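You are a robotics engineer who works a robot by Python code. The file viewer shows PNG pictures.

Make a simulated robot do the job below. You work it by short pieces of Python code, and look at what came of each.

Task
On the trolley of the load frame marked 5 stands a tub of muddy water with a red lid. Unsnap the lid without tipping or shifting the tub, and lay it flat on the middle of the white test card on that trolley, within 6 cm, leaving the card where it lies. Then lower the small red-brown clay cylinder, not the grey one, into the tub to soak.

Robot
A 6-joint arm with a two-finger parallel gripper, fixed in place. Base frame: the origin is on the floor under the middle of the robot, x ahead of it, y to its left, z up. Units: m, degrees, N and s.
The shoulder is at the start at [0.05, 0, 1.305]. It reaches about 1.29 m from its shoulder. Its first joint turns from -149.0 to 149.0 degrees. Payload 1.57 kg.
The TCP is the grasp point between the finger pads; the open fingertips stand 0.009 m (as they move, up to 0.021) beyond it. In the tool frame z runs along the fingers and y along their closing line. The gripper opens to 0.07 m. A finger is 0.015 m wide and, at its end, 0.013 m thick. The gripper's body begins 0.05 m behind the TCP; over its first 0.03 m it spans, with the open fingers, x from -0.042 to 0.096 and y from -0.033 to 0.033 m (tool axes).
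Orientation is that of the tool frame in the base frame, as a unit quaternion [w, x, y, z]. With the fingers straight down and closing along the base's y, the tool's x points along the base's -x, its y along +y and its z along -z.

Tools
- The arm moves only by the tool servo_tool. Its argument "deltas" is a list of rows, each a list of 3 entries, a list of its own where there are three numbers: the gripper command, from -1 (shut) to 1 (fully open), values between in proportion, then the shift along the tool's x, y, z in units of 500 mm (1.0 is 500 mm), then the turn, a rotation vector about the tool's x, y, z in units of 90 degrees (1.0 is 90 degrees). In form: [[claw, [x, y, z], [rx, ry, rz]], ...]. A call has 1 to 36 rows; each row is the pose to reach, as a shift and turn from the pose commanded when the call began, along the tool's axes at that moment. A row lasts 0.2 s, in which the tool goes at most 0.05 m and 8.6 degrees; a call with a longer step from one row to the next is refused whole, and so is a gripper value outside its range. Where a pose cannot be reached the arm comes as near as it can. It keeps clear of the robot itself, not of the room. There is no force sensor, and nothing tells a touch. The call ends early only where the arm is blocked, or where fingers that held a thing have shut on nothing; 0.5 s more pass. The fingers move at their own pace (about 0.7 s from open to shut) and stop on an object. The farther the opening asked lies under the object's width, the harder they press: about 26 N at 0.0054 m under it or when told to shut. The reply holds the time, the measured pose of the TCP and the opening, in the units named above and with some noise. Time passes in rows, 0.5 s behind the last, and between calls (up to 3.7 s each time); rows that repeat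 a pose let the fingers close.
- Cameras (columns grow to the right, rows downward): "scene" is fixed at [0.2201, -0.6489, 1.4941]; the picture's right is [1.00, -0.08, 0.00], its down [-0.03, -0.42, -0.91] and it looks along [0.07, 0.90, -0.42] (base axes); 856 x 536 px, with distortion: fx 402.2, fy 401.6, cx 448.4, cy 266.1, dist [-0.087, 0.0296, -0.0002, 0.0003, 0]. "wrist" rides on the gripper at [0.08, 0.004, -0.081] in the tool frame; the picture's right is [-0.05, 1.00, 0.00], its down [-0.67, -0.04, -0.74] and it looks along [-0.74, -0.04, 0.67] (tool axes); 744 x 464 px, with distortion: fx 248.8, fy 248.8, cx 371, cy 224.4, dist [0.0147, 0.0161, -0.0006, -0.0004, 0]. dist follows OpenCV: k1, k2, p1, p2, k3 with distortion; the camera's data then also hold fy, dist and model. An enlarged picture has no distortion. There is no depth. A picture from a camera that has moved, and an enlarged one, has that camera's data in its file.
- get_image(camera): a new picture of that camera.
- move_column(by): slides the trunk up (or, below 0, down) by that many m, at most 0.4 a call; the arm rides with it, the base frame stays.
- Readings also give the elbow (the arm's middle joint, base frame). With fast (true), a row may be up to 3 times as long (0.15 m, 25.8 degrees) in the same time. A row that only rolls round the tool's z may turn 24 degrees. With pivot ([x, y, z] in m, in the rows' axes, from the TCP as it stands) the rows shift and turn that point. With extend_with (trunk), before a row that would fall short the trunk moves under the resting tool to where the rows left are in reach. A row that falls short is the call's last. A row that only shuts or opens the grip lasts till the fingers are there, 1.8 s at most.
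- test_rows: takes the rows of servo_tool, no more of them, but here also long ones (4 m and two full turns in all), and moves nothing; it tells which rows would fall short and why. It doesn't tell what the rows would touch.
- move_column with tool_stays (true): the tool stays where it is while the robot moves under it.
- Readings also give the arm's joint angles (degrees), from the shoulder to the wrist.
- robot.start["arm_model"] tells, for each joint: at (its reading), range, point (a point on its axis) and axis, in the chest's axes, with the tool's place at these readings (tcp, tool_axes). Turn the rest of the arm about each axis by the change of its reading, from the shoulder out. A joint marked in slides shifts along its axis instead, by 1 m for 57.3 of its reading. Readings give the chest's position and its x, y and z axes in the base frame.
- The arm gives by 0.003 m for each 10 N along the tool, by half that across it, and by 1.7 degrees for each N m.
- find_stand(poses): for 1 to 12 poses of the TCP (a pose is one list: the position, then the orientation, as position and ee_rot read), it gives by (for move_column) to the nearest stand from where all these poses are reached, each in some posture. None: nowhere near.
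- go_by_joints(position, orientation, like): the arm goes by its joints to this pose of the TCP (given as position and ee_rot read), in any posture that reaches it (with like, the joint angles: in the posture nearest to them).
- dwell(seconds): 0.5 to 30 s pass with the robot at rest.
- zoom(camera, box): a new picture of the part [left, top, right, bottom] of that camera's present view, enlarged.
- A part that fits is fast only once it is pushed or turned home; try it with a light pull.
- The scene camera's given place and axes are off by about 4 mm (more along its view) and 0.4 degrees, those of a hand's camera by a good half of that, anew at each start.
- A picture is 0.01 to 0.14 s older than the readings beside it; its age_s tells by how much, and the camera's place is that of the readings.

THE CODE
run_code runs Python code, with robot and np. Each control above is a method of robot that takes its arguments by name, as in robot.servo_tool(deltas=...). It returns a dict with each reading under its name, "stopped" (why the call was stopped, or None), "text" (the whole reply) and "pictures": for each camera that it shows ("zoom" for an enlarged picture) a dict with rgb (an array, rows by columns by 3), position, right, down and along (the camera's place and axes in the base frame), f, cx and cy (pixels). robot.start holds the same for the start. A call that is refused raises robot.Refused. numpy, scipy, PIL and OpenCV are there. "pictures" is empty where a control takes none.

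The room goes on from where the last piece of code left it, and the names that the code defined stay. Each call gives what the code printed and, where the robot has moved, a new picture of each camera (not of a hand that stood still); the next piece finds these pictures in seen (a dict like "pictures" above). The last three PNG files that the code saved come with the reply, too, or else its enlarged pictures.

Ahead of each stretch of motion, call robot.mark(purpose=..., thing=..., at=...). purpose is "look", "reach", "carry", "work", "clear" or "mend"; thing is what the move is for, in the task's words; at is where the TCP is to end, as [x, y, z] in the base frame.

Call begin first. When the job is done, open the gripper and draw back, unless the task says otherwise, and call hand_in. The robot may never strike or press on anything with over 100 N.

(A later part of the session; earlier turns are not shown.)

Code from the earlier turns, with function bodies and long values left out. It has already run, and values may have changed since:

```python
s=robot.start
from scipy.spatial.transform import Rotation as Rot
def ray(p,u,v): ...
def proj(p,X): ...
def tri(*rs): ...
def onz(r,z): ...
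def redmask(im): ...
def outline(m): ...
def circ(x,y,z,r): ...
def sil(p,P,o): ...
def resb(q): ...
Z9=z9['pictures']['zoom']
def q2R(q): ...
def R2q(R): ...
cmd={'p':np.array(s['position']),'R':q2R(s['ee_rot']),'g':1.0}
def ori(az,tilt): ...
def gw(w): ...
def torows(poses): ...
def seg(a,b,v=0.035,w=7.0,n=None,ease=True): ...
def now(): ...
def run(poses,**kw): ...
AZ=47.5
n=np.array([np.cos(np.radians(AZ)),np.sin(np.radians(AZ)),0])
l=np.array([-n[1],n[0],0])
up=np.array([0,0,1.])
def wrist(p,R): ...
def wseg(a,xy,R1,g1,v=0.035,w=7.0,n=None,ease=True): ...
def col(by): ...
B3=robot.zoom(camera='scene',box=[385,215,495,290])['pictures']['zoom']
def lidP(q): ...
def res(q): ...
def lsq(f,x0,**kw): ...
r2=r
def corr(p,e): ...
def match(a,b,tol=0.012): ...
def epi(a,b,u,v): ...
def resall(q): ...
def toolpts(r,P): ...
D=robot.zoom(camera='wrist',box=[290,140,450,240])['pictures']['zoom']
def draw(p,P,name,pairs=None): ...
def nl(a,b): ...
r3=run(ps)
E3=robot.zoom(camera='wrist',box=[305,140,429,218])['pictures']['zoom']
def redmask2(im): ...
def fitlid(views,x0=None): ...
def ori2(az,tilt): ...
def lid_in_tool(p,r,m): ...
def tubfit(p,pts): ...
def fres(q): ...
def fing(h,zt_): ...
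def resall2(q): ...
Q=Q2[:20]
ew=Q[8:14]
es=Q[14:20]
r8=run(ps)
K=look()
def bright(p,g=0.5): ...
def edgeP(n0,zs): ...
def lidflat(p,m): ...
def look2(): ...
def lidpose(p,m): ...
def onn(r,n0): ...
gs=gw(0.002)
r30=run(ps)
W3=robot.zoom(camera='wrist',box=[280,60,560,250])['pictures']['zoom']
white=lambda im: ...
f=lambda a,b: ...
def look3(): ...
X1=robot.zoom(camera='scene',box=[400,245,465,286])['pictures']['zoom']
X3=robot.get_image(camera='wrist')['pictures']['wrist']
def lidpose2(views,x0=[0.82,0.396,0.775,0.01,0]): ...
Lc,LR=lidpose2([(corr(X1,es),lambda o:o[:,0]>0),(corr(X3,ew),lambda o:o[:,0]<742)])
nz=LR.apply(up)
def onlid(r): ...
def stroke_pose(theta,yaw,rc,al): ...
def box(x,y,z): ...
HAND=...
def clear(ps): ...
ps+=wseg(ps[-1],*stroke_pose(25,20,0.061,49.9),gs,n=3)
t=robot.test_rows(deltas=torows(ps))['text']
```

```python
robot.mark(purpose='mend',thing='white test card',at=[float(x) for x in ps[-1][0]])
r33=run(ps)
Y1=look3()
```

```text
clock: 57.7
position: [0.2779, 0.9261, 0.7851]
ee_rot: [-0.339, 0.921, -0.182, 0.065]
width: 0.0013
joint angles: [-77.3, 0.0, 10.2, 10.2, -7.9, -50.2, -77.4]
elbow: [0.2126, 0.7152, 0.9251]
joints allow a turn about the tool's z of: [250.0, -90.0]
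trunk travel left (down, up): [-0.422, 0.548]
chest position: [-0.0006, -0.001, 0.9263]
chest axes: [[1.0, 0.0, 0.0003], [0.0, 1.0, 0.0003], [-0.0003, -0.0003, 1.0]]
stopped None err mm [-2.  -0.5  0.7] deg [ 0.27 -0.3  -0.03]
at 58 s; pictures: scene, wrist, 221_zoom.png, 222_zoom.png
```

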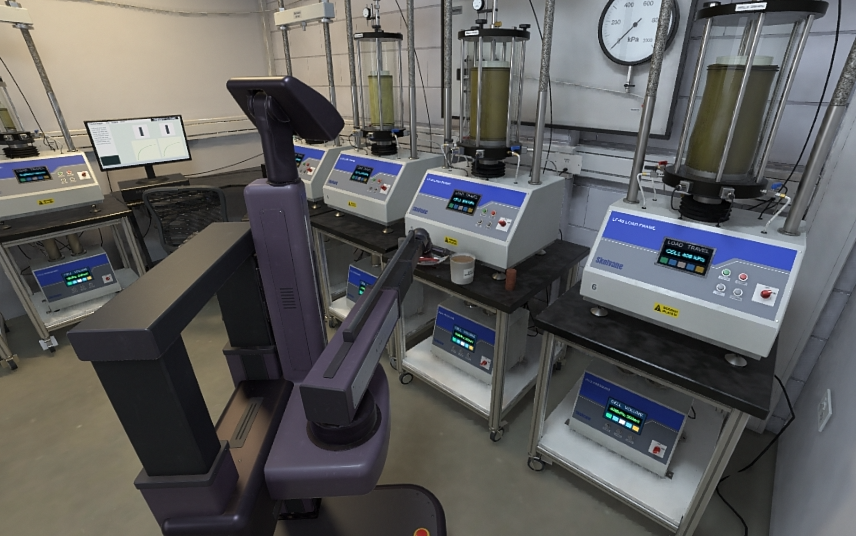

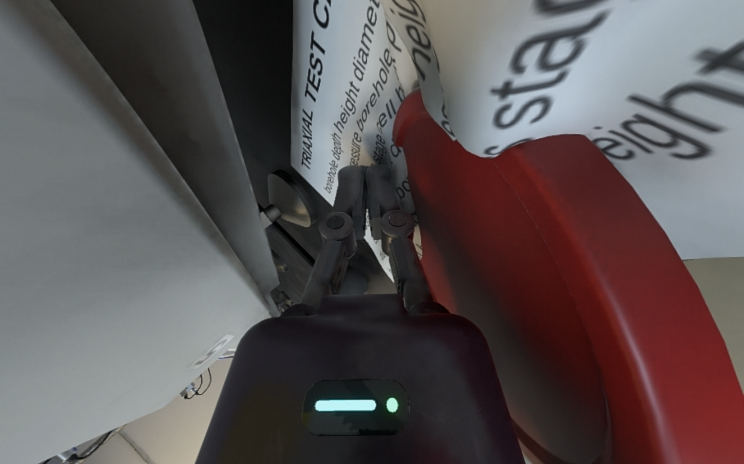

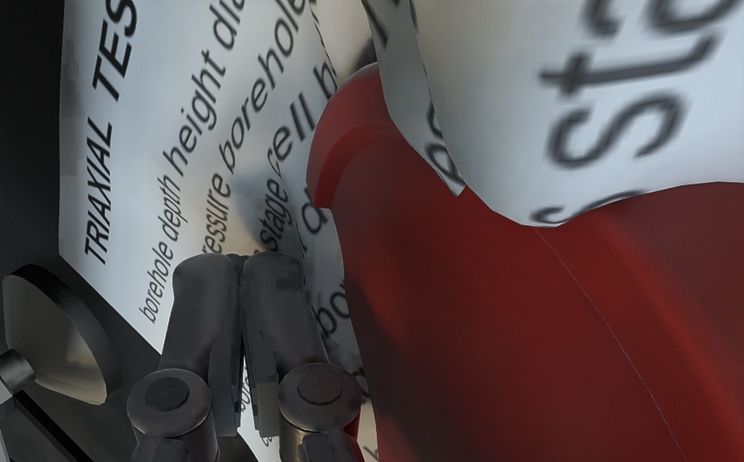

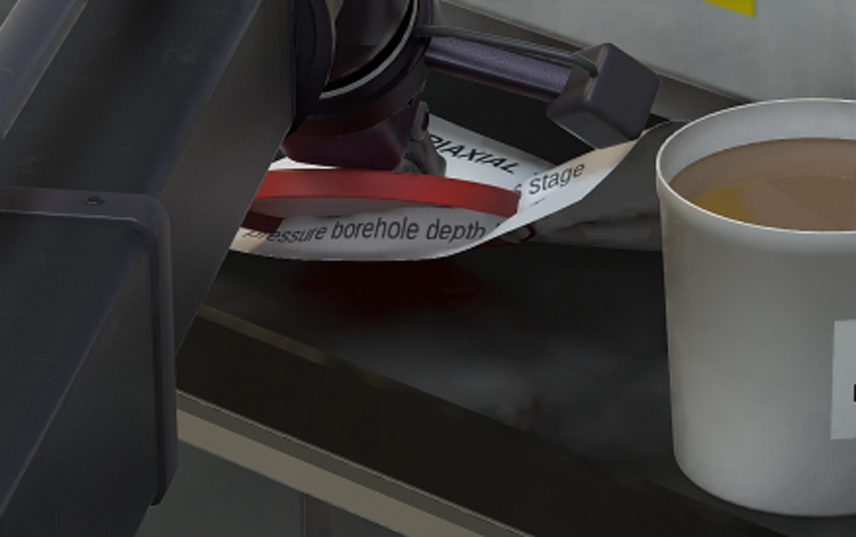

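```python
Y2=look3()
ps=wseg(now(),*stroke_pose(25,20,0.061,46),gs,n=4)
ps+=wseg(ps[-1],*stroke_pose(25,20,0.058,41),gs,n=2)
ps+=wseg(ps[-1],*stroke_pose(25,12,0.048,34),gs,n=2)
clear(ps)
robot.mark(purpose='clear',thing='white test card',at=[float(x) for x in ps[-1][0]])
r34=run(ps)
Y3=look3()
```

```text
max n above 0.812: 0.8828 dist to tub axis 0.0727
clock: 59.9
position: [0.2706, 0.9108, 0.8229]
ee_rot: [-0.454, 0.852, -0.232, 0.123]
width: 0.0017
joint angles: [-79.6, 0.0, 8.9, 8.9, -26.9, -38.8, -56.8]
elbow: [0.1722, 0.6795, 0.9262]
joints allow a turn about the tool's z of: [230.0, -110.0]
trunk travel left (down, up): [-0.422, 0.548]
chest position: [-0.0001, 0.0004, 0.927]
chest axes: [[1.0, 0.0, 0.0001], [0.0, 1.0, -0.0002], [-0.0001, 0.0002, 1.0]]
stopped None err mm [-2.4  0.7  0.2] deg [ 0.09 -0.09  0.01]
at 60 s; pictures: scene, wrist, 225_zoom.png, 227_zoom.png, 228_zoom.png
```

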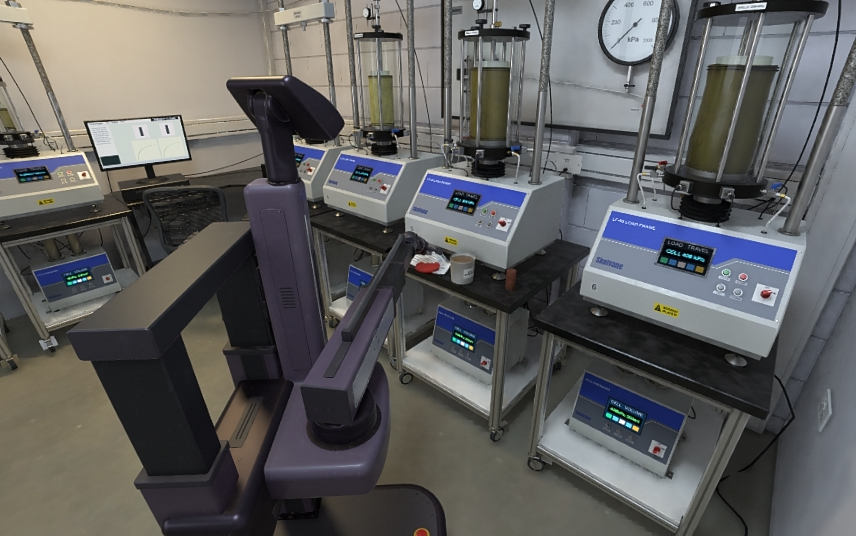

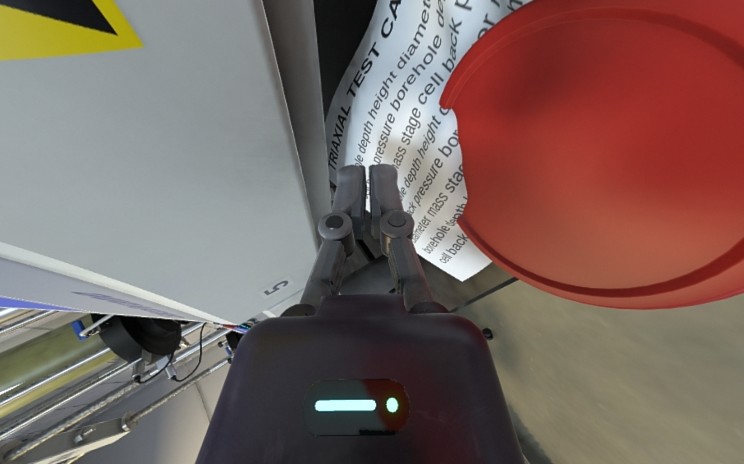

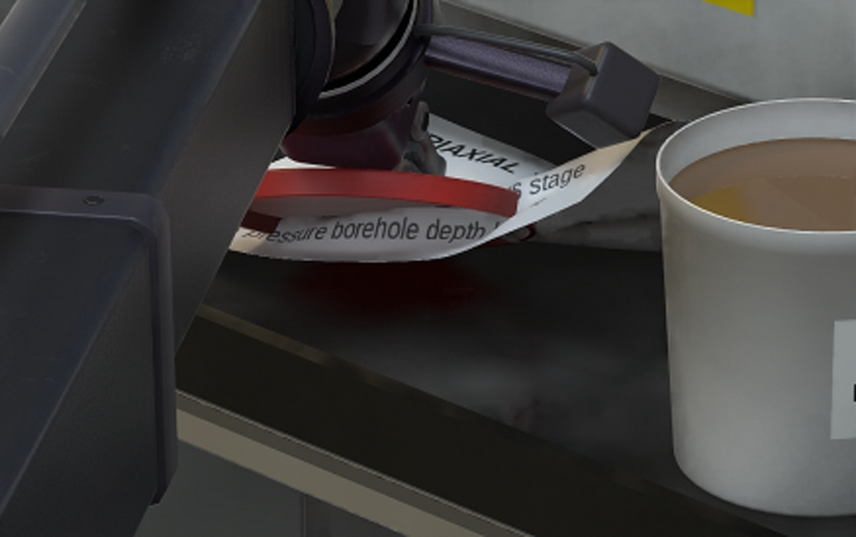

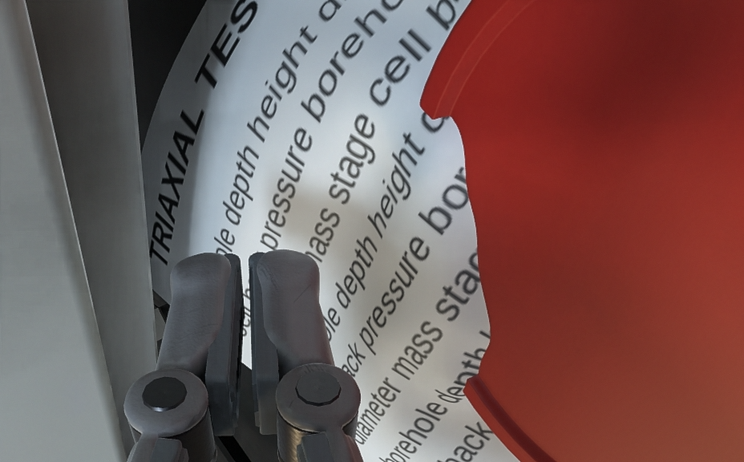

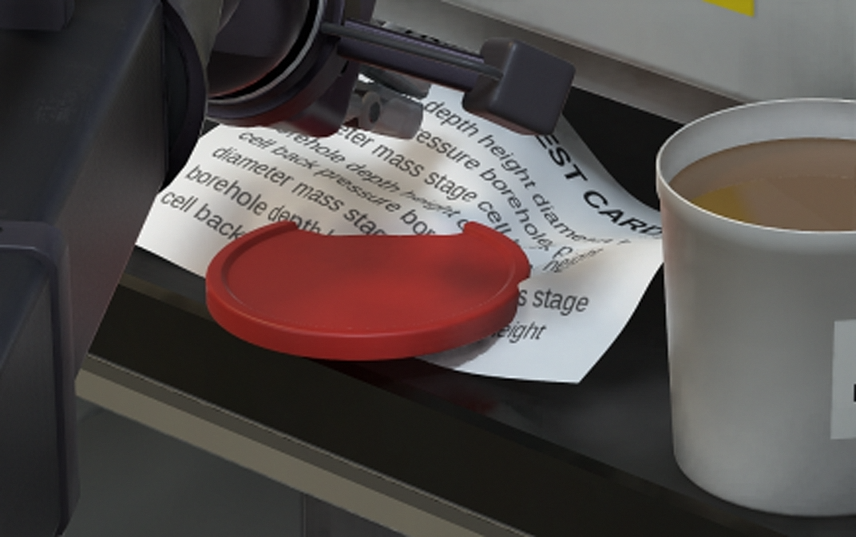

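```python
X1=robot.zoom(camera='scene',box=[400,245,465,286])['pictures']['zoom']
X2=robot.zoom(camera='wrist',box=[300,0,744,330])['pictures']['zoom']
X3=robot.get_image(camera='wrist')['pictures']['wrist']
Lc,LR=lidpose2([(corr(X1,es),lambda o:o[:,0]>0),(corr(X3,ew),lambda o:(o[:,0]<742)&(o[:,1]>1))],[0.82,0.396,0.78,0,0])
```

```text
[0.8199 0.3944 0.7775] [ 1.4 -1.8] 2.0174712382665057
at 60 s; pictures: 230_zoom.png, 231_zoom.png
```

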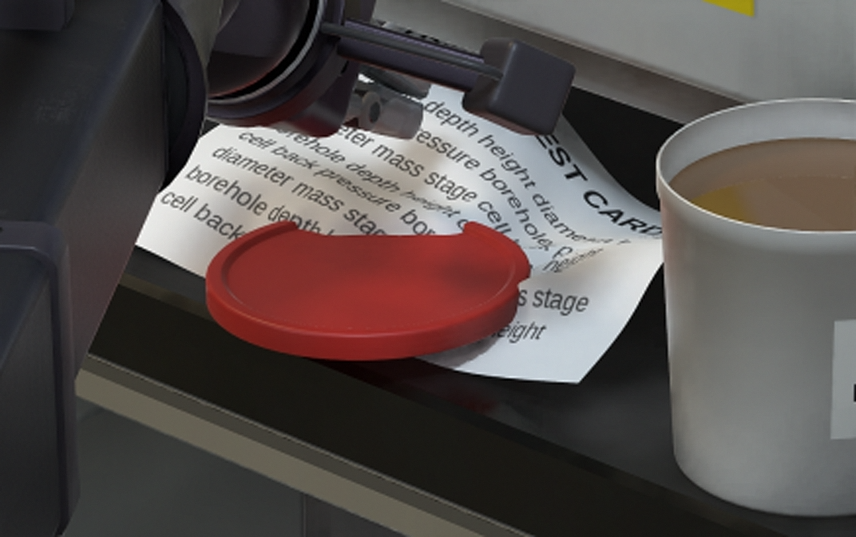

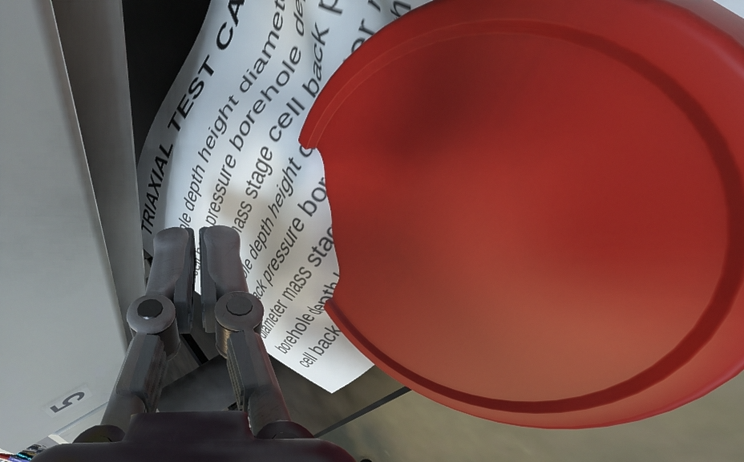

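```python
ring=lambda r,z:np.array([[r*np.cos(a),r*np.sin(a),z] for a in np.linspace(0,2*np.pi,16,endpoint=False)])
def hand(w): return np.r_[box((.064,.097),(-.014,.021),(-.103,-.062)),box((-.022,.025),(-.033,.033),(-.08,-.05)),box((-.044,-.02),(-.02,.02),(-.085,-.05)),
    box((-.008,.008),(-w/2-.021,w/2+.021),(-.032,-.008)),box((-.008,.008),(-w/2-.013,w/2+.013),(0.021-0.012*(w/0.07)**2,)),ring(.04,-.08),ring(.04,-.11),ring(.04,-.14),ring(.043,-.186)]
def clear(ps):
    P=np.concatenate([p+R.apply(hand((g+1)*0.035)) for p,R,g in ps]);m=(P[:,2]>0.80)&(P@l>0.07)
    gap=0.894+np.maximum(P[m,2]-0.925,0)*0.5-P[m]@n
    t=P[P[:,2]<0.868]
    print('gap to frame',gap.min().round(4),'gap to tub',(np.hypot(t@n-0.8325,t@l-0.2246).min()-0.05).round(4) if len(t) else None,'lowest',P[:,2].min().round(4))
def straddle(theta,rp=0.061,lean=8,dh=0.0075):
    """pin finger outside the rim at angle theta; returns TCP (with pin apex at z=0) and R"""
    u=n*np.cos(np.radians(theta))+l*np.sin(np.radians(theta));sg=1 if theta>0 else -1
    y=u*sg;z=-up;x=np.cross(y,z)
    R=Rot.from_matrix(np.c_[x,y,z])*Rot.from_rotvec([0,-np.radians(lean),0])*Rot.from_rotvec([sg*np.arcsin(dh/0.0824),0,0])
    pin=R.apply([0,sg*0.0412,0.009])
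    return np.array([Lc[0],Lc[1],0])+u*rp-pin+np.array([0.0017,-0.0004,0]),R
for th_ in (60,40,20,-62):
    p,R=straddle(th_);p=p+up*0.7625
    print(th_,p@n,p@l,p[2],'x',R.apply([1,0,0])@n,'tips z',(p+R.apply([[0,.0412,.009],[0,-.0412,.009]]))[:,2],'W',wrist(p,R)@n,wrist(p,R)[2]);clear([(p,R,1)])
p,R=straddle(50)
a=(cmd['p']+up*0.085,cmd['R'],gs)
ps=wseg(a,p,R,1.0,w=8.0);print(len(ps));clear(ps)
```

```text
60 0.8295804496420992 0.41178265433736777 0.7750889235025386 x -0.8575973040867547 tips z [0.7625     0.76992701] W 0.815712754612489 0.9586128496524733
gap to frame 0.0202 gap to tub 0.0888 lowest 0.7608
40 0.8355065296677411 0.40761219914813873 0.7750889235025386 x -0.6365320448552997 tips z [0.7625     0.76992701] W 0.8319031696788304 0.9586128496524733
gap to frame 0.0108 gap to tub 0.096 lowest 0.7608
20 0.8396488436564701 0.4016664144417725 0.7750889235025386 x -0.3386916268018251 tips z [0.7625     0.76992701] W 0.8467444371028512 0.9586128496524733
gap to frame -0.0022 gap to tub 0.0877 lowest 0.7608
-62 0.8289158178831507 0.37370592636862143 0.7750889235025386 x -0.874354807580428 tips z [0.76992701 0.7625    ] W 0.814094543047606 0.9586128496524733
gap to frame 0.021 gap to tub 0.0428 lowest 0.7608
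21
gap to frame -0.0127 gap to tub 0.0455 lowest 0.8134
at 60 s; pictures: none, as the robot has not moved
```

```python
def bow(ps,v):
    N=len(ps);return [(p+v*np.sin(np.pi*(i+1)/N),R,g) for i,(p,R,g) in enumerate(ps)]
p,R=straddle(47)
a=(cmd['p']+up*0.075,cmd['R'],gs)
ps=bow(wseg(a,p,R,1.0,w=8.0,n=23),-n*0.035);clear([a]);clear(ps)
robot.mark(purpose='mend',thing='white test card',at=[float(x) for x in ps[-1][0]])
r35=col(0.075)
t=robot.test_rows(deltas=torows(ps))['text'];print(t)
Z_0=robot.zoom(camera='scene',box=[395,235,475,288])['pictures']['zoom']
if 'every row' in t:
    r36=run(ps)
Z_1=robot.zoom(camera='scene',box=[395,235,475,288])['pictures']['zoom']
Z_2=robot.zoom(camera='wrist',box=[170,20,570,290])['pictures']['zoom']
```

```text
gap to frame 0.0123 gap to tub None lowest 0.8744
gap to frame 0.0133 gap to tub 0.0391 lowest 0.8035
clock: 61.3
position: [0.2709, 0.9088, 0.8986]
ee_rot: [-0.455, 0.851, -0.232, 0.124]
width: 0.0017
joint angles: [-79.6, 0.0, 8.9, 8.9, -27.0, -38.6, -56.8]
elbow: [0.1742, 0.6801, 1.0001]
trunk travel left (down, up): [-0.497, 0.473]
chest position: [-0.0011, -0.0001, 1.0009]
chest axes: [[1.0, 0.0, 0.0001], [0.0, 1.0, -0.0001], [-0.0001, 0.0001, 1.0]]
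stopped None err mm [-2.1 -1.3  0.9]
every row is in reach
clock: 66.7
position: [0.2594, 0.8908, 0.8177]
ee_rot: [0.073, -0.037, 0.996, -0.041]
width: 0.0694
joint angles: [-78.6, 0.0, 12.7, 12.7, -9.2, -92.6, 74.2]
elbow: [0.2135, 0.8021, 1.0017]
joints allow a turn about the tool's z of: [90.0, -240.0]
trunk travel left (down, up): [-0.497, 0.473]
chest position: [-0.0012, -0.0001, 1.001]
chest axes: [[1.0, 0.0, 0.0002], [0.0, 1.0, -0.0001], [-0.0002, 0.0001, 1.0]]
stopped None err mm [-2.  -0.3 -0.5] deg [-0.19 -0.19 -0.1 ]
at 67 s; pictures: scene, wrist, 235_zoom.png, 237_zoom.png, 238_zoom.png
```

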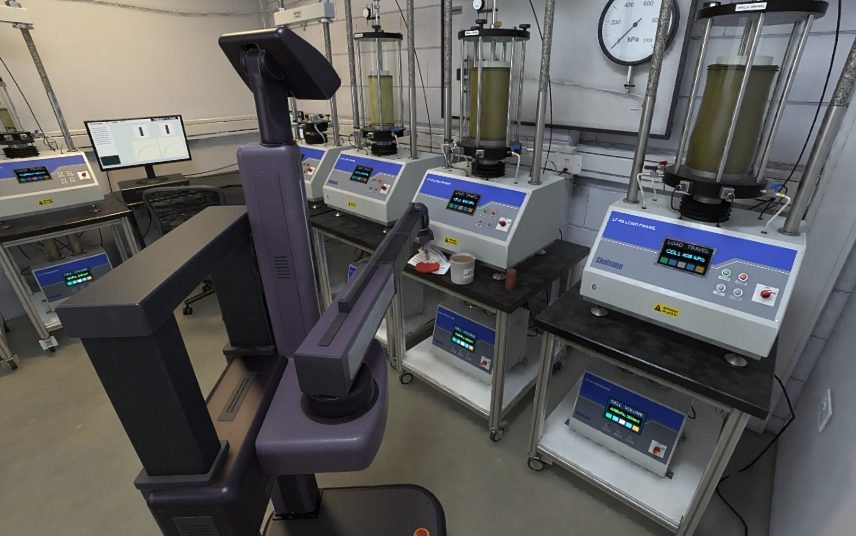

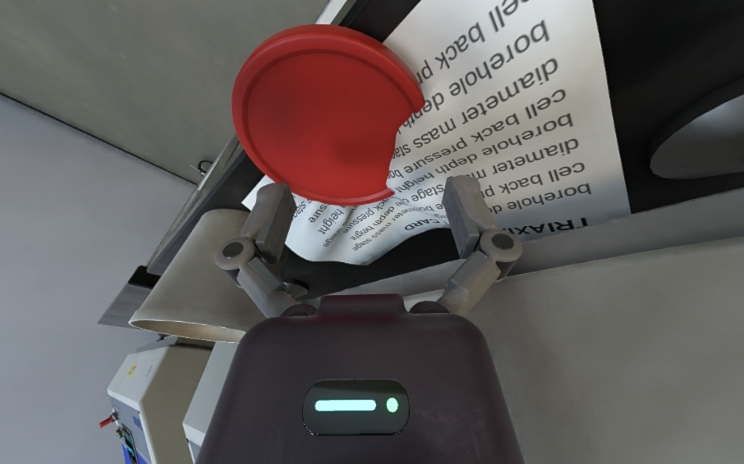

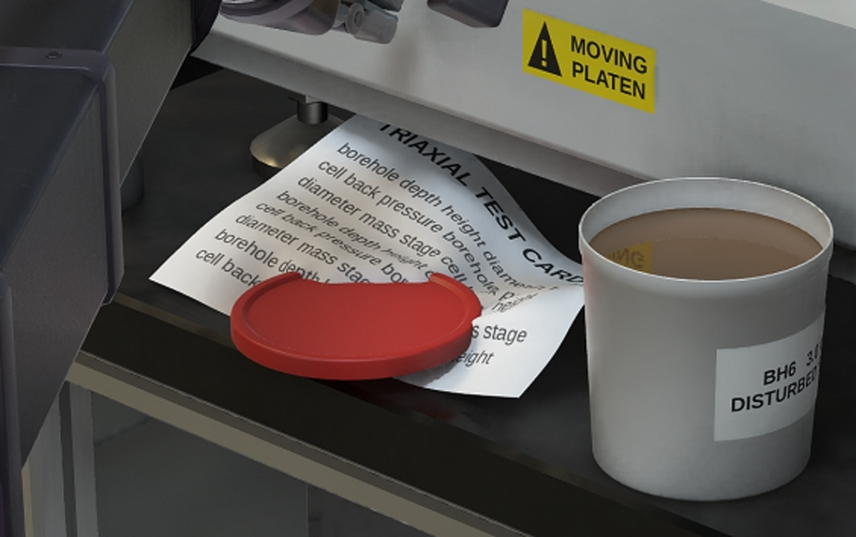

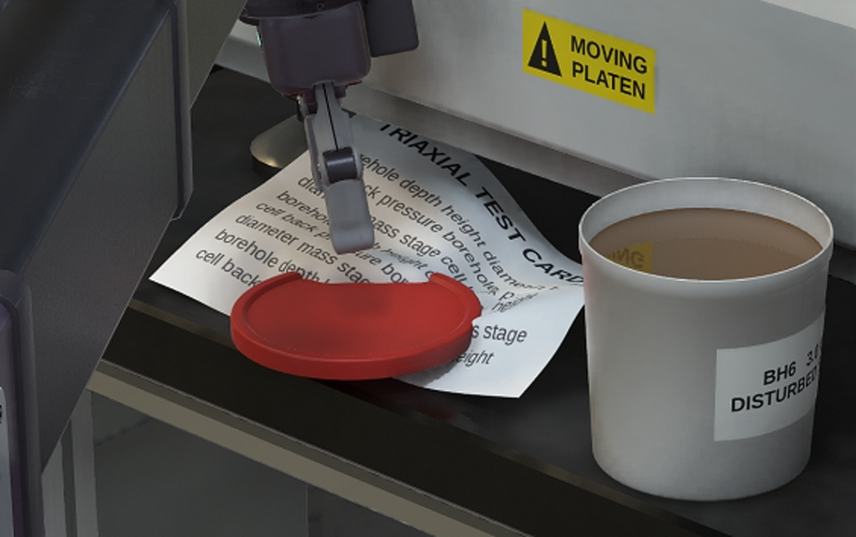

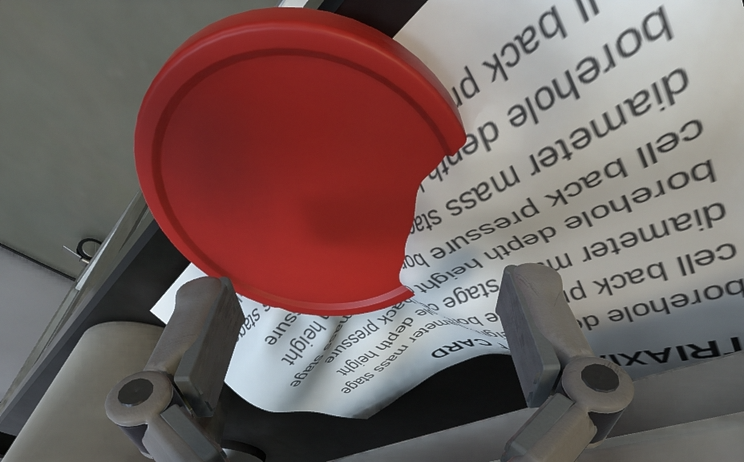

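```python
def look4():
    return robot.zoom(camera='scene',box=[395,240,470,288])['pictures']['zoom'],robot.zoom(camera='wrist',box=[170,40,570,300])['pictures']['zoom']
robot.mark(purpose='mend',thing='white test card',at=[float(x) for x in cmd['p']-up*0.033])
r37=col(-0.033)
A_=look4()
X3=robot.get_image(camera='wrist')['pictures']['wrist']
Lc2,LR2=lidpose2([(corr(A_[0],es),lambda o:o[:,0]>0),(corr(A_[1],ew),lambda o:(o[:,0]>2)&(o[:,1]>1))],[0.82,0.396,0.775,0,0])
tp=toolpts(r37,np.array([[0,.0412,.009],[0,-.0412,.009]]));print(np.linalg.norm((tp-Lc2)[:,:2],axis=1),tp[:,2])
```

```text
clock: 67.7
position: [0.26, 0.8919, 0.7847]
ee_rot: [0.073, -0.037, 0.996, -0.041]
width: 0.0694
joint angles: [-78.7, 0.0, 12.7, 12.7, -9.2, -92.6, 74.2]
elbow: [0.2113, 0.8092, 0.9706]
trunk travel left (down, up): [-0.464, 0.506]
chest position: [-0.0012, 0.0, 0.9689]
chest axes: [[1.0, 0.0, 0.0002], [0.0, 1.0, -0.0001], [-0.0002, 0.0001, 1.0]]
stopped None err mm [-1.4  0.8 -0.5]
[0.8209 0.3932 0.7774] [ 2.8 -5.5] 1.382145100514805
[0.06159182 0.02062639] [0.7722401  0.77941216]
at 68 s; pictures: scene, wrist, 241_zoom.png, 242_zoom.png
```

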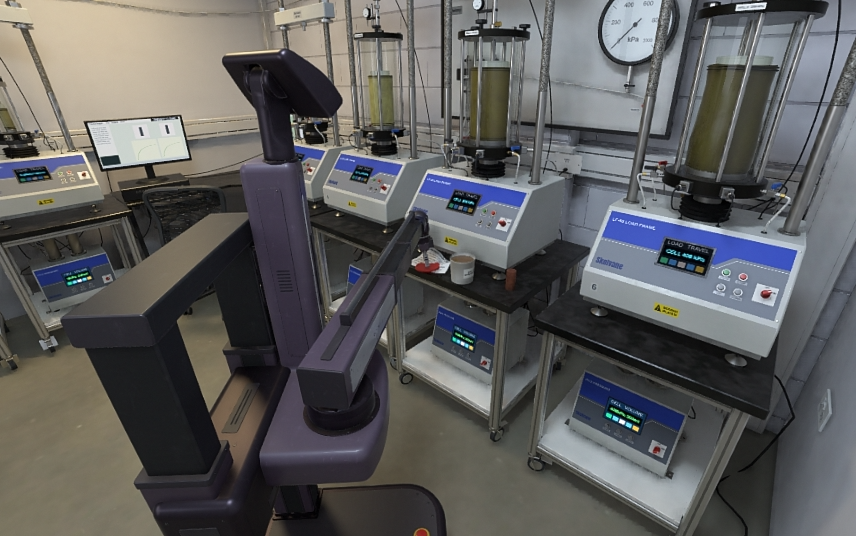

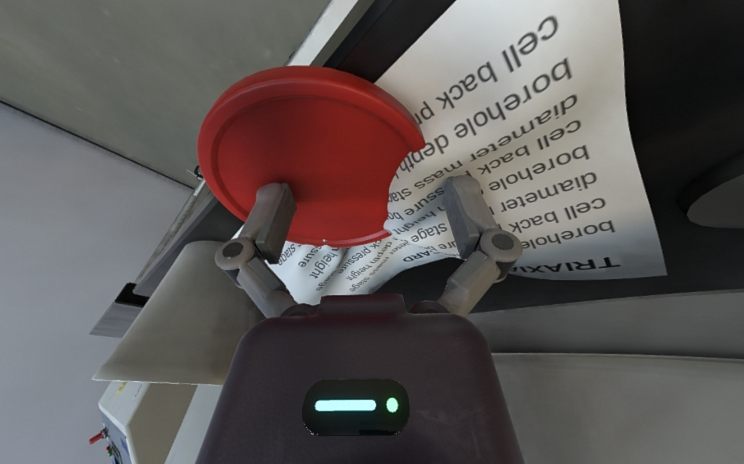

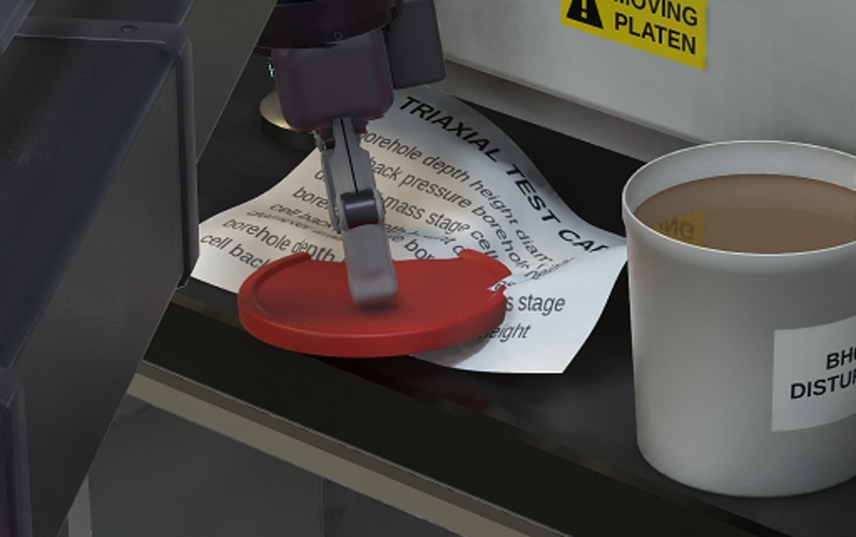

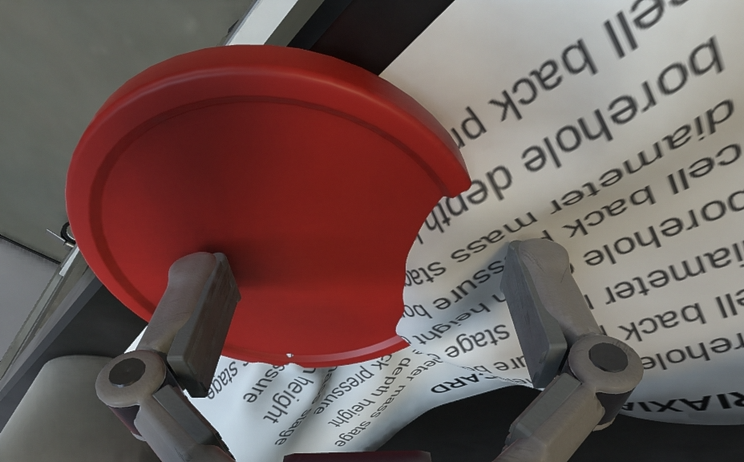

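```python
robot.mark(purpose='mend',thing='white test card',at=[float(x) for x in cmd['p']-up*0.0085])
r38=col(-0.0085)
B_=look4()
```

```text
clock: 68.5
position: [0.2596, 0.891, 0.7755]
ee_rot: [0.073, -0.037, 0.996, -0.041]
width: 0.0701
joint angles: [-78.7, 0.0, 12.7, 12.7, -9.2, -92.6, 74.2]
elbow: [0.2106, 0.8077, 0.9614]
trunk travel left (down, up): [-0.455, 0.515]
chest position: [-0.0012, 0.0, 0.9587]
chest axes: [[1.0, 0.0, 0.0003], [0.0, 1.0, 0.0003], [-0.0003, -0.0003, 1.0]]
stopped None err mm [-1.8 -0.1 -1.2]
at 69 s; pictures: scene, wrist, 246_zoom.png, 247_zoom.png
```

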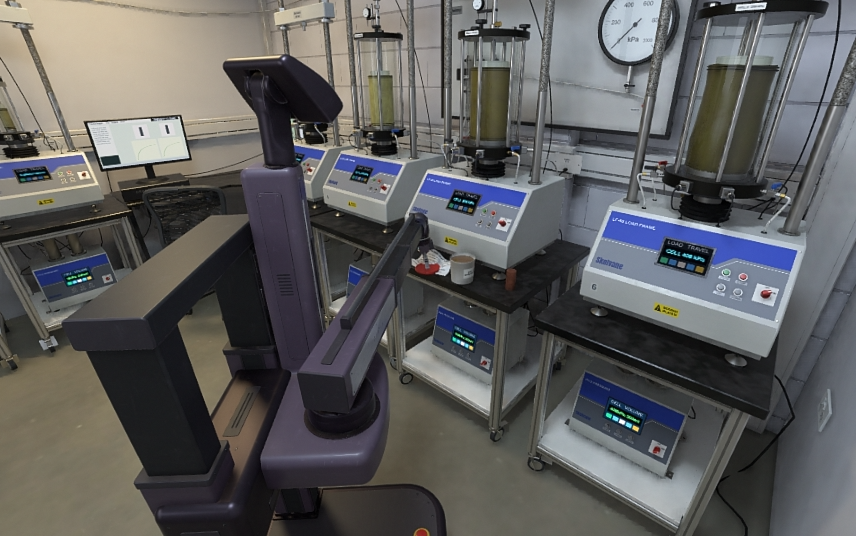

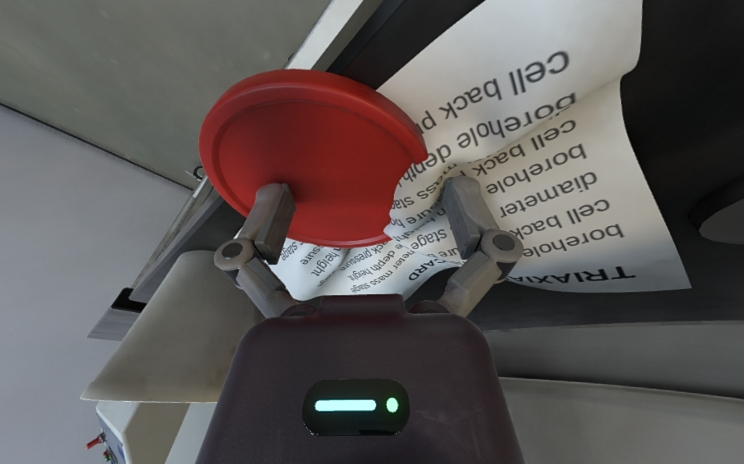

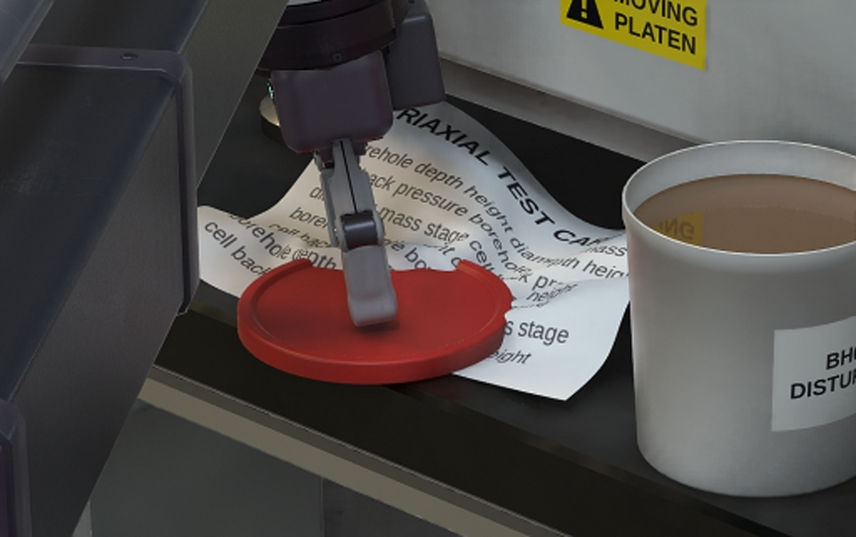

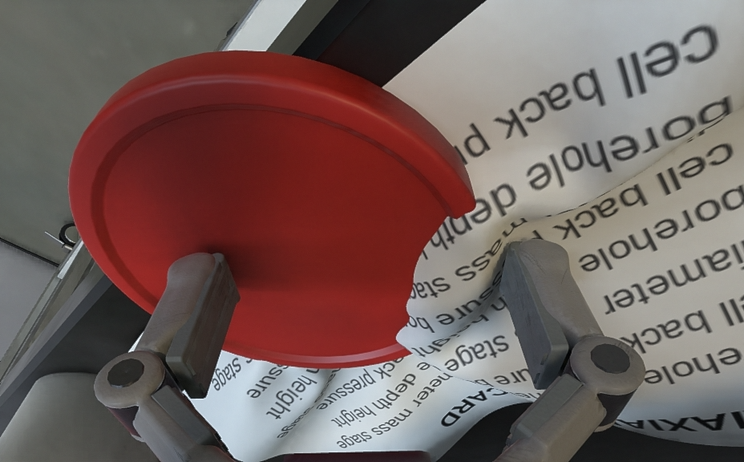

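```python
B_=look4()
Lc2,LR2=lidpose2([(corr(B_[0],es),lambda o:o[:,0]>0),(corr(B_[1],ew),lambda o:(o[:,0]>2)&(o[:,1]>1))],[0.82,0.396,0.772,0,0])
tp=toolpts(r38,np.array([[0,.0412,.009],[0,-.0412,.009]]));print(np.linalg.norm((tp-Lc2)[:,:2],axis=1),tp[:,2])
nz=LR2.apply(up);print('holder above lid top',(tp[1]-Lc2)@nz)
B2_=robot.zoom(camera='wrist',box=[375,130,515,240])['pictures']['zoom']
```

```text
[0.8214 0.3925 0.7701] [ 0.5 -1.7] 1.9156654088478873
[0.06094043 0.02149416] [0.7630401  0.77021216]
holder above lid top -0.00039449933608809256
at 73 s; pictures: 249_zoom.png, 250_zoom.png, 251_zoom.png
```

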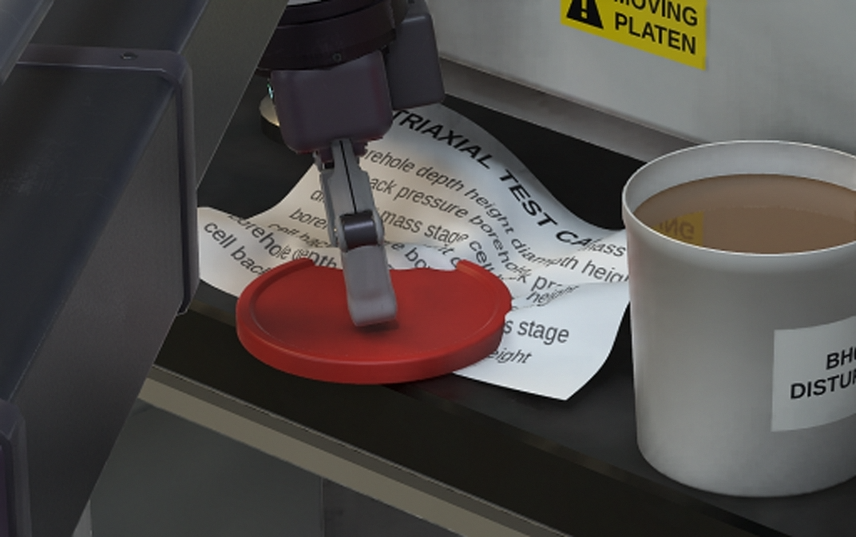

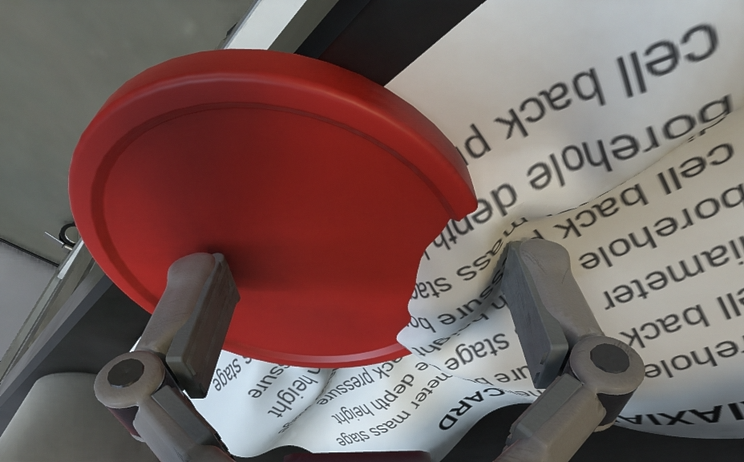

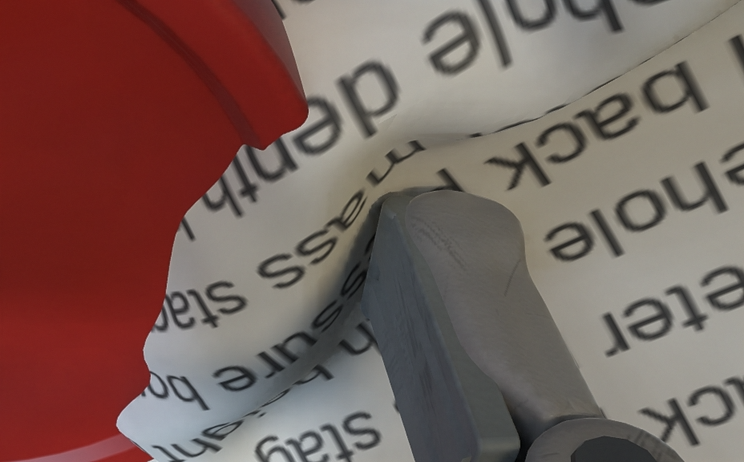

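```python
def intool(p,r,u,x0):
    o,d=ray(corr(p,ew),*u);Ri=q2R(r['ee_rot']).inv();o=Ri.apply(o-np.array(r['position']));d=Ri.apply(d)
    return np.round((o+d*(x0-o[0])/d[0])*1000,1)
data=[(Z9,s,69.4,(577,77),(157,94),(660,222),(68,241)),(D,r2,30.2,(570,103),(155,121),(678,370),(30,392)),(E3,r3,20.1,(582,129),(170,147),None,None),(K[2],r8,9.7,(510,132),(240,144),None,None),(W3,r30,1.5,(285,250),(203,253),(318,390),(160,396)),(B_[1],r38,70.1,(537,238),(195,252),(612,360),(122,370))]
for p,r,w_,a,b,c,d in data:
    print(w_,intool(p,r,a,0.007),intool(p,r,b,0.007),None if c is None else (intool(p,r,c,0.0085),intool(p,r,d,0.0085)))
```

```text
69.4 [ 7.  45.7  7. ] [  7.  -39.3   7.5] (array([  8.5,  48.2, -31.1]), array([  8.5, -42.8, -30.8]))
30.2 [ 7.  22.8 22.1] [  7.  -20.8  22.3] (array([  8.5,  26.7, -17.7]), array([  8.5, -25.8, -17.4]))
20.1 [ 7.  18.8 25.3] [  7.  -15.5  25.5] None
9.7 [ 7.  10.2 18.8] [  7.  -10.9  18.7] None
1.5 [ 7.   5.2 16. ] [  7.  -10.2  16.3] (array([  8.5,   8.6, -21.5]), array([  8.5, -14.3, -21.4]))
70.1 [ 7.  43.5  3.9] [  7.  -40.2   4.6] (array([  8.5,  47.1, -34.4]), array([  8.5, -43.7, -32.7]))
at 73 s; pictures: none, as the robot has not moved
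```

```python
for p,r,w_,a,b,c,d in data:
    Ri=q2R(r['ee_rot']).inv();print(w_,np.round(Ri.apply(p['position']-np.array(r['position'])),4),np.round(Ri.apply(p['along']),3),np.round(p['position']-toolpts(r,[0.08,0.004,-0.081]),4))
al=np.array([-0.7435,-0.039,0.6675]);rt=np.array([-0.0525,0.9986,0]);al/=np.linalg.norm(al);rt-=al*(rt@al);dn=np.cross(al,rt)
def intool2(p,u,x0):
    d=al+rt*(u[0]-p['cx'])/p['f']+dn*(u[1]-p['cy'])/p['f'];o=np.array([0.08,0.004,-0.081])
    return np.round((o+d*(x0-o[0])/d[0])*1000,1)[1:]
for p,r,w_,a,b,c,d in data:
    print(w_,intool2(p,a,0.007),intool2(p,b,0.007),None if c is None else (intool2(p,c,0.0085),intool2(p,d,0.0085)))
```

```text
69.4 [ 0.0804  0.0072 -0.0822] [-0.742 -0.038  0.669] [-0.0004  0.0032  0.0012]
30.2 [ 0.0817  0.0047 -0.0804] [-0.742 -0.038  0.669] [-0.0007  0.0016  0.0007]
20.1 [ 0.0826  0.0059 -0.0786] [-0.745 -0.042  0.666] [-0.0002  0.0036  0.0017]
9.7 [ 0.0783  0.0034 -0.0788] [-0.745 -0.039  0.665] [0.0003 0.0027 0.0007]
1.5 [ 0.0781  0.0016 -0.081 ] [-0.743 -0.04   0.668] [-0.0002  0.0025  0.0016]
70.1 [ 0.0793  0.0065 -0.0833] [-0.744 -0.041  0.667] [0.0002 0.0027 0.0022]
69.4 [43.  13.2] [-46.9  13.4] (array([ 46. , -26.8]), array([-50.7, -26.8]))
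30.2 [21.1 25.1] [-24.1  25.2] (array([ 25.4, -15.8]), array([-29.3, -15.7]))
20.1 [16. 26.] [-19.2  26.1] None
9.7 [ 9.9 26. ] [-13.2  26. ] None
1.5 [ 6.5 25.2] [-10.4  25.4] (array([ 10.4, -15.4]), array([-14.8, -15.5]))
70.1 [42.7 13.2] [-47.6  13.4] (array([ 46.8, -27.8]), array([-51.5, -26.5]))
at 73 s; pictures: none, as the robot has not moved
```

```python
def ze(w): return 0.021-(0.0368-np.sqrt(0.0368**2-((w-0.015)/2)**2))
def hand(w): return np.r_[box((.064,.097),(-.014,.021),(-.103,-.062)),box((-.022,.025),(-.033,.033),(-.08,-.05)),box((-.044,-.02),(-.02,.02),(-.085,-.05)),
    box((-.008,.008),(-w/2-.02,w/2+.02),(ze(w)-.045,ze(w)-.031)),box((-.007,.007),(-w/2-.011,w/2+.011),(ze(w),)),ring(.04,-.08),ring(.04,-.11),ring(.04,-.14),ring(.043,-.186)]
def spread(pinxy,psi,w,lean,dh=0.0099):
    u=n*np.cos(np.radians(psi))+l*np.sin(np.radians(psi));sg=1 if psi>0 else -1
    y=u*sg;z=-up;x=np.cross(y,z)
    tau=np.arcsin((dh-0.0004)/(w+0.010))
    R=Rot.from_matrix(np.c_[x,y,z])*Rot.from_rotvec([sg*tau,0,0])*Rot.from_rotvec([0,-np.radians(lean),0])
    pin=R.apply([0.0045,sg*(w/2+0.009),ze(w)-0.0035])-up*0.0035
    return np.array([pinxy[0],pinxy[1],0])-pin+np.array([0.0017,-0.0004,0]),R
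def rimpt(th_,r): return Lc2+(n*np.cos(np.radians(th_))+l*np.sin(np.radians(th_)))*r
for th_,psi,lean,w_ in [(35,35,25,.028),(40,40,25,.028),(40,40,25,.032),(35,40,28,.032),(35,35,28,.032),(40,40,22,.036),(40,40,25,.05)]:
    p,R=spread(rimpt(th_,0.064),psi,w_,lean);p=p+up*0.760
    hd=p+R.apply([0.006,-w_/2-0.001,ze(w_)])
    print(th_,psi,lean,w_,'Wz',wrist(p,R)[2].round(4),'holder',((hd-Lc2)@n).round(4),((hd-Lc2)@l).round(4),hd[2].round(4),'cam low',(p+R.apply(hand(w_)[:8]))[:,2].min().round(3),end=' ');clear([(p,R,gw(w_))])
```

```text
35 35 25 0.028 Wz 0.9492 holder 0.0224 0.0134 0.7693 cam low 0.795 gap to frame -0.0039 gap to tub 0.1173 lowest 0.7589
40 40 25 0.028 Wz 0.9492 holder 0.021 0.0153 0.7693 cam low 0.795 gap to frame -0.0007 gap to tub 0.1191 lowest 0.7589
40 40 25 0.032 Wz 0.9499 holder 0.018 0.0127 0.7693 cam low 0.796 gap to frame 0.0022 gap to tub 0.1163 lowest 0.7589
35 40 28 0.032 Wz 0.9455 holder 0.0215 0.0081 0.7693 cam low 0.79 gap to frame 0.0014 gap to tub 0.1122 lowest 0.7589
35 35 28 0.032 Wz 0.9455 holder 0.0192 0.011 0.7693 cam low 0.79 gap to frame 0.0015 gap to tub 0.1148 lowest 0.7589
40 40 22 0.036 Wz 0.954 holder 0.0147 0.0102 0.7693 cam low 0.802 gap to frame 0.0024 gap to tub 0.1133 lowest 0.759
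40 40 25 0.05 Wz 0.949 holder 0.0041 0.0011 0.7692 cam low 0.794 gap to frame 0.0127 gap to tub 0.1042 lowest 0.759
at 73 s; pictures: none, as the robot has not moved
```

```python
def hand(w): return np.r_[box((.064,.097),(-.014,.021),(-.103,-.062)),box((-.02,.024),(-.029,.029),(-.08,-.05)),box((-.043,-.02),(-.018,.018),(-.085,-.055)),
    box((-.008,.008),(-w/2-.02,w/2+.02),(ze(w)-.045,ze(w)-.031)),box((-.007,.007),(-w/2-.011,w/2+.011),(ze(w),)),ring(.036,-.08),ring(.036,-.11),ring(.036,-.14),ring(.038,-.186)]
Hs=robot.zoom(camera='scene',box=[380,195,500,285])['pictures']['zoom']
draw(corr(Hs,es),np.r_[toolpts(r38,hand(.07)),[nl(0.894+(b-0.33)*0.0134,b)+up*z for b in np.arange(0.08,0.6,0.04) for z in (0.82,0.92)]],'a.png')
draw(corr(B3,es),np.array([0.3018,0.6714,0.9881])+q2R([0.244,0.27,0.686,0.63]).apply(hand(.03)),'b.png')
for th_,psi,lean,w_ in [(38,38,25,.034),(35,35,27,.034),(38,38,25,.052)]:
    p,R=spread(rimpt(th_,0.064),psi,w_,lean);p=p+up*0.760
    P=p+R.apply(hand(w_));gap=np.where(P[:,2]>0.80,0.894+np.maximum(P[:,2]-0.925,0)*0.5-P@n,1);i=np.argsort(gap)[:3]
    print(gap[i].round(4),hand(w_)[i].round(3).tolist(),P[i,2].round(3))
```

```text
[0.0051 0.0082 0.0093] [[-0.043, 0.018, -0.055], [-0.043, 0.018, -0.085], [-0.008, 0.037, -0.025]] [0.848 0.874 0.803]
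[0.0049 0.0074 0.008 ] [[-0.043, 0.018, -0.055], [-0.008, 0.037, -0.025], [-0.043, 0.018, -0.085]] [0.848 0.803 0.874]
[0.0114 0.0158 0.0203] [[-0.008, 0.046, -0.029], [-0.043, 0.018, -0.055], [-0.043, 0.018, -0.085]] [0.804 0.846 0.873]
at 76 s; pictures: a.png, b.png
```

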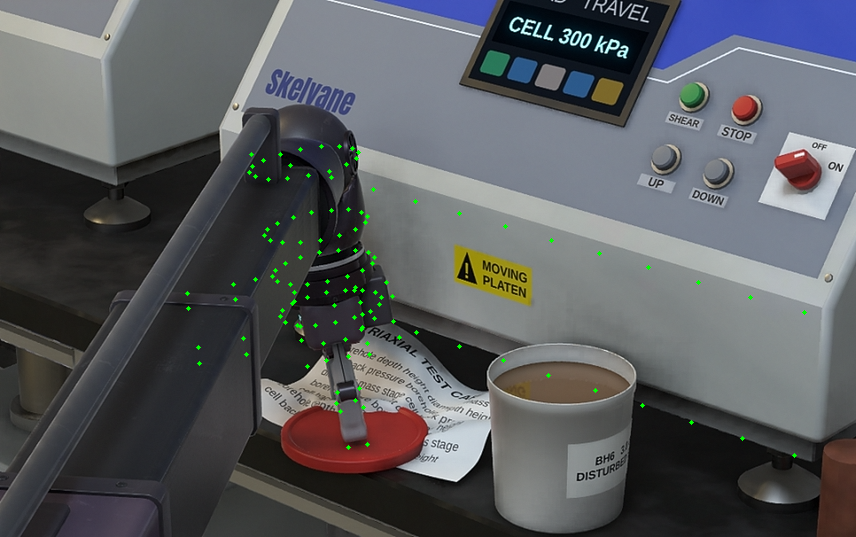

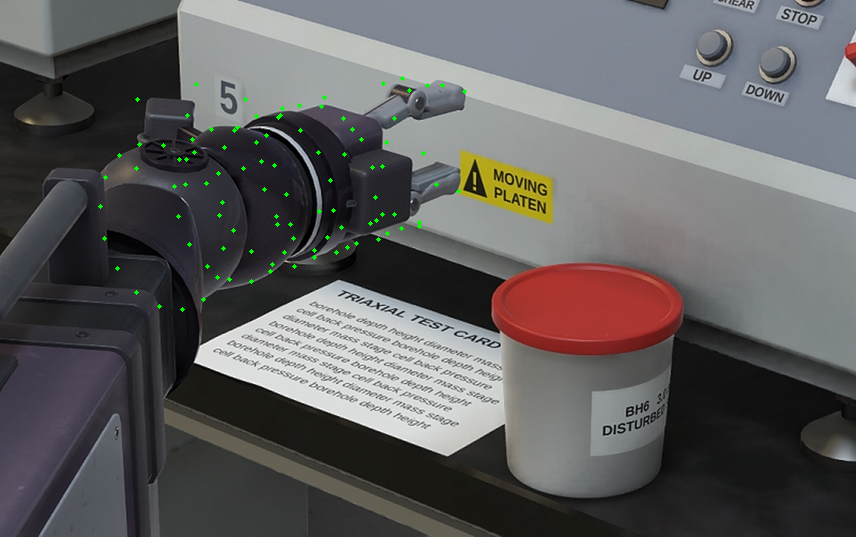

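```python
from scipy.optimize import brentq
PIN=rimpt(40,0.065)
p,R=spread(PIN,38,0.036,28);p=p+up*0.760;Wt=wrist(p,R)[2];print('Wz target',Wt,'now',wrist(cmd['p'],cmd['R'])[2]);clear([(p,R,gw(.036))])
a=(cmd['p']+up*0.016,cmd['R'],1.0)
ps=wseg(a,p,R,gw(0.036),n=4);clear(ps)
ps=[(pp,RR,gg) for (pp,RR,_),gg in zip(ps,[1.0,gw(.055),gw(.036),gw(.036)])];clear(ps)
robot.mark(purpose='mend',thing='white test card',at=[float(x) for x in p])
col(0.016)
t=robot.test_rows(deltas=torows(ps))['text'];print(t)
if 'every row' in t:
    run(ps)
    r39=col(Wt+0.007-wrist(cmd['p'],cmd['R'])[2])
    C_=look4()
    Lc3,LR3=lidpose2([(corr(C_[0],es),lambda o:o[:,0]>0),(corr(C_[1],ew),lambda o:(o[:,0]>2)&(o[:,1]>1))],[0.82,0.396,0.775,0,0])
```

```text
Wz target 0.9457142783720209 now 0.9602610959848495
gap to frame 0.0097 gap to tub 0.1154 lowest 0.7589
gap to frame 0.0097 gap to tub 0.1007 lowest 0.7773
gap to frame 0.0097 gap to tub 0.0994 lowest 0.779
clock: 77.0
position: [0.2587, 0.8924, 0.7924]
ee_rot: [0.073, -0.037, 0.996, -0.041]
width: 0.0697
joint angles: [-78.6, 0.0, 12.7, 12.7, -9.2, -92.6, 74.2]
elbow: [0.2109, 0.8062, 0.9792]
trunk travel left (down, up): [-0.471, 0.499]
chest position: [0.0005, -0.0011, 0.9775]
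chest axes: [[1.0, 0.0, 0.0001], [0.0, 1.0, 0.0], [-0.0001, 0.0, 1.0]]
stopped None err mm [-2.7  1.3 -0.3]
every row is in reach
clock: 78.3
position: [0.2632, 0.9138, 0.8144]
ee_rot: [0.237, 0.012, 0.966, -0.107]
width: 0.0357
joint angles: [-82.3, 0.0, 13.8, 13.8, -29.0, -98.6, 81.5]
elbow: [0.1657, 0.8519, 0.9739]
joints allow a turn about the tool's z of: [90.0, -250.0]
trunk travel left (down, up): [-0.471, 0.499]
chest position: [0.0005, -0.0012, 0.977]
chest axes: [[1.0, 0.0, 0.0001], [0.0, 1.0, 0.0], [-0.0001, 0.0, 1.0]]
stopped None err mm [-1.6  1.2 -1.1] deg [-0.37 -0.04  0.  ]
clock: 79.1
position: [0.2629, 0.9132, 0.7917]
ee_rot: [0.237, 0.011, 0.966, -0.106]
width: 0.0353
joint angles: [-82.3, 0.0, 13.8, 13.8, -29.0, -98.6, 81.5]
elbow: [0.1677, 0.855, 0.9522]
trunk travel left (down, up): [-0.448, 0.522]
chest position: [0.0007, -0.0001, 0.9519]
chest axes: [[1.0, 0.0, 0.0002], [0.0, 1.0, -0.0001], [-0.0002, 0.0001, 1.0]]
stopped None err mm [-1.9  0.6 -0.2]
[0.8197 0.393  0.7751] [ 1.4 -5.2] 1.602860455942948
at 79 s; pictures: scene, wrist, 257_zoom.png, 258_zoom.png
```

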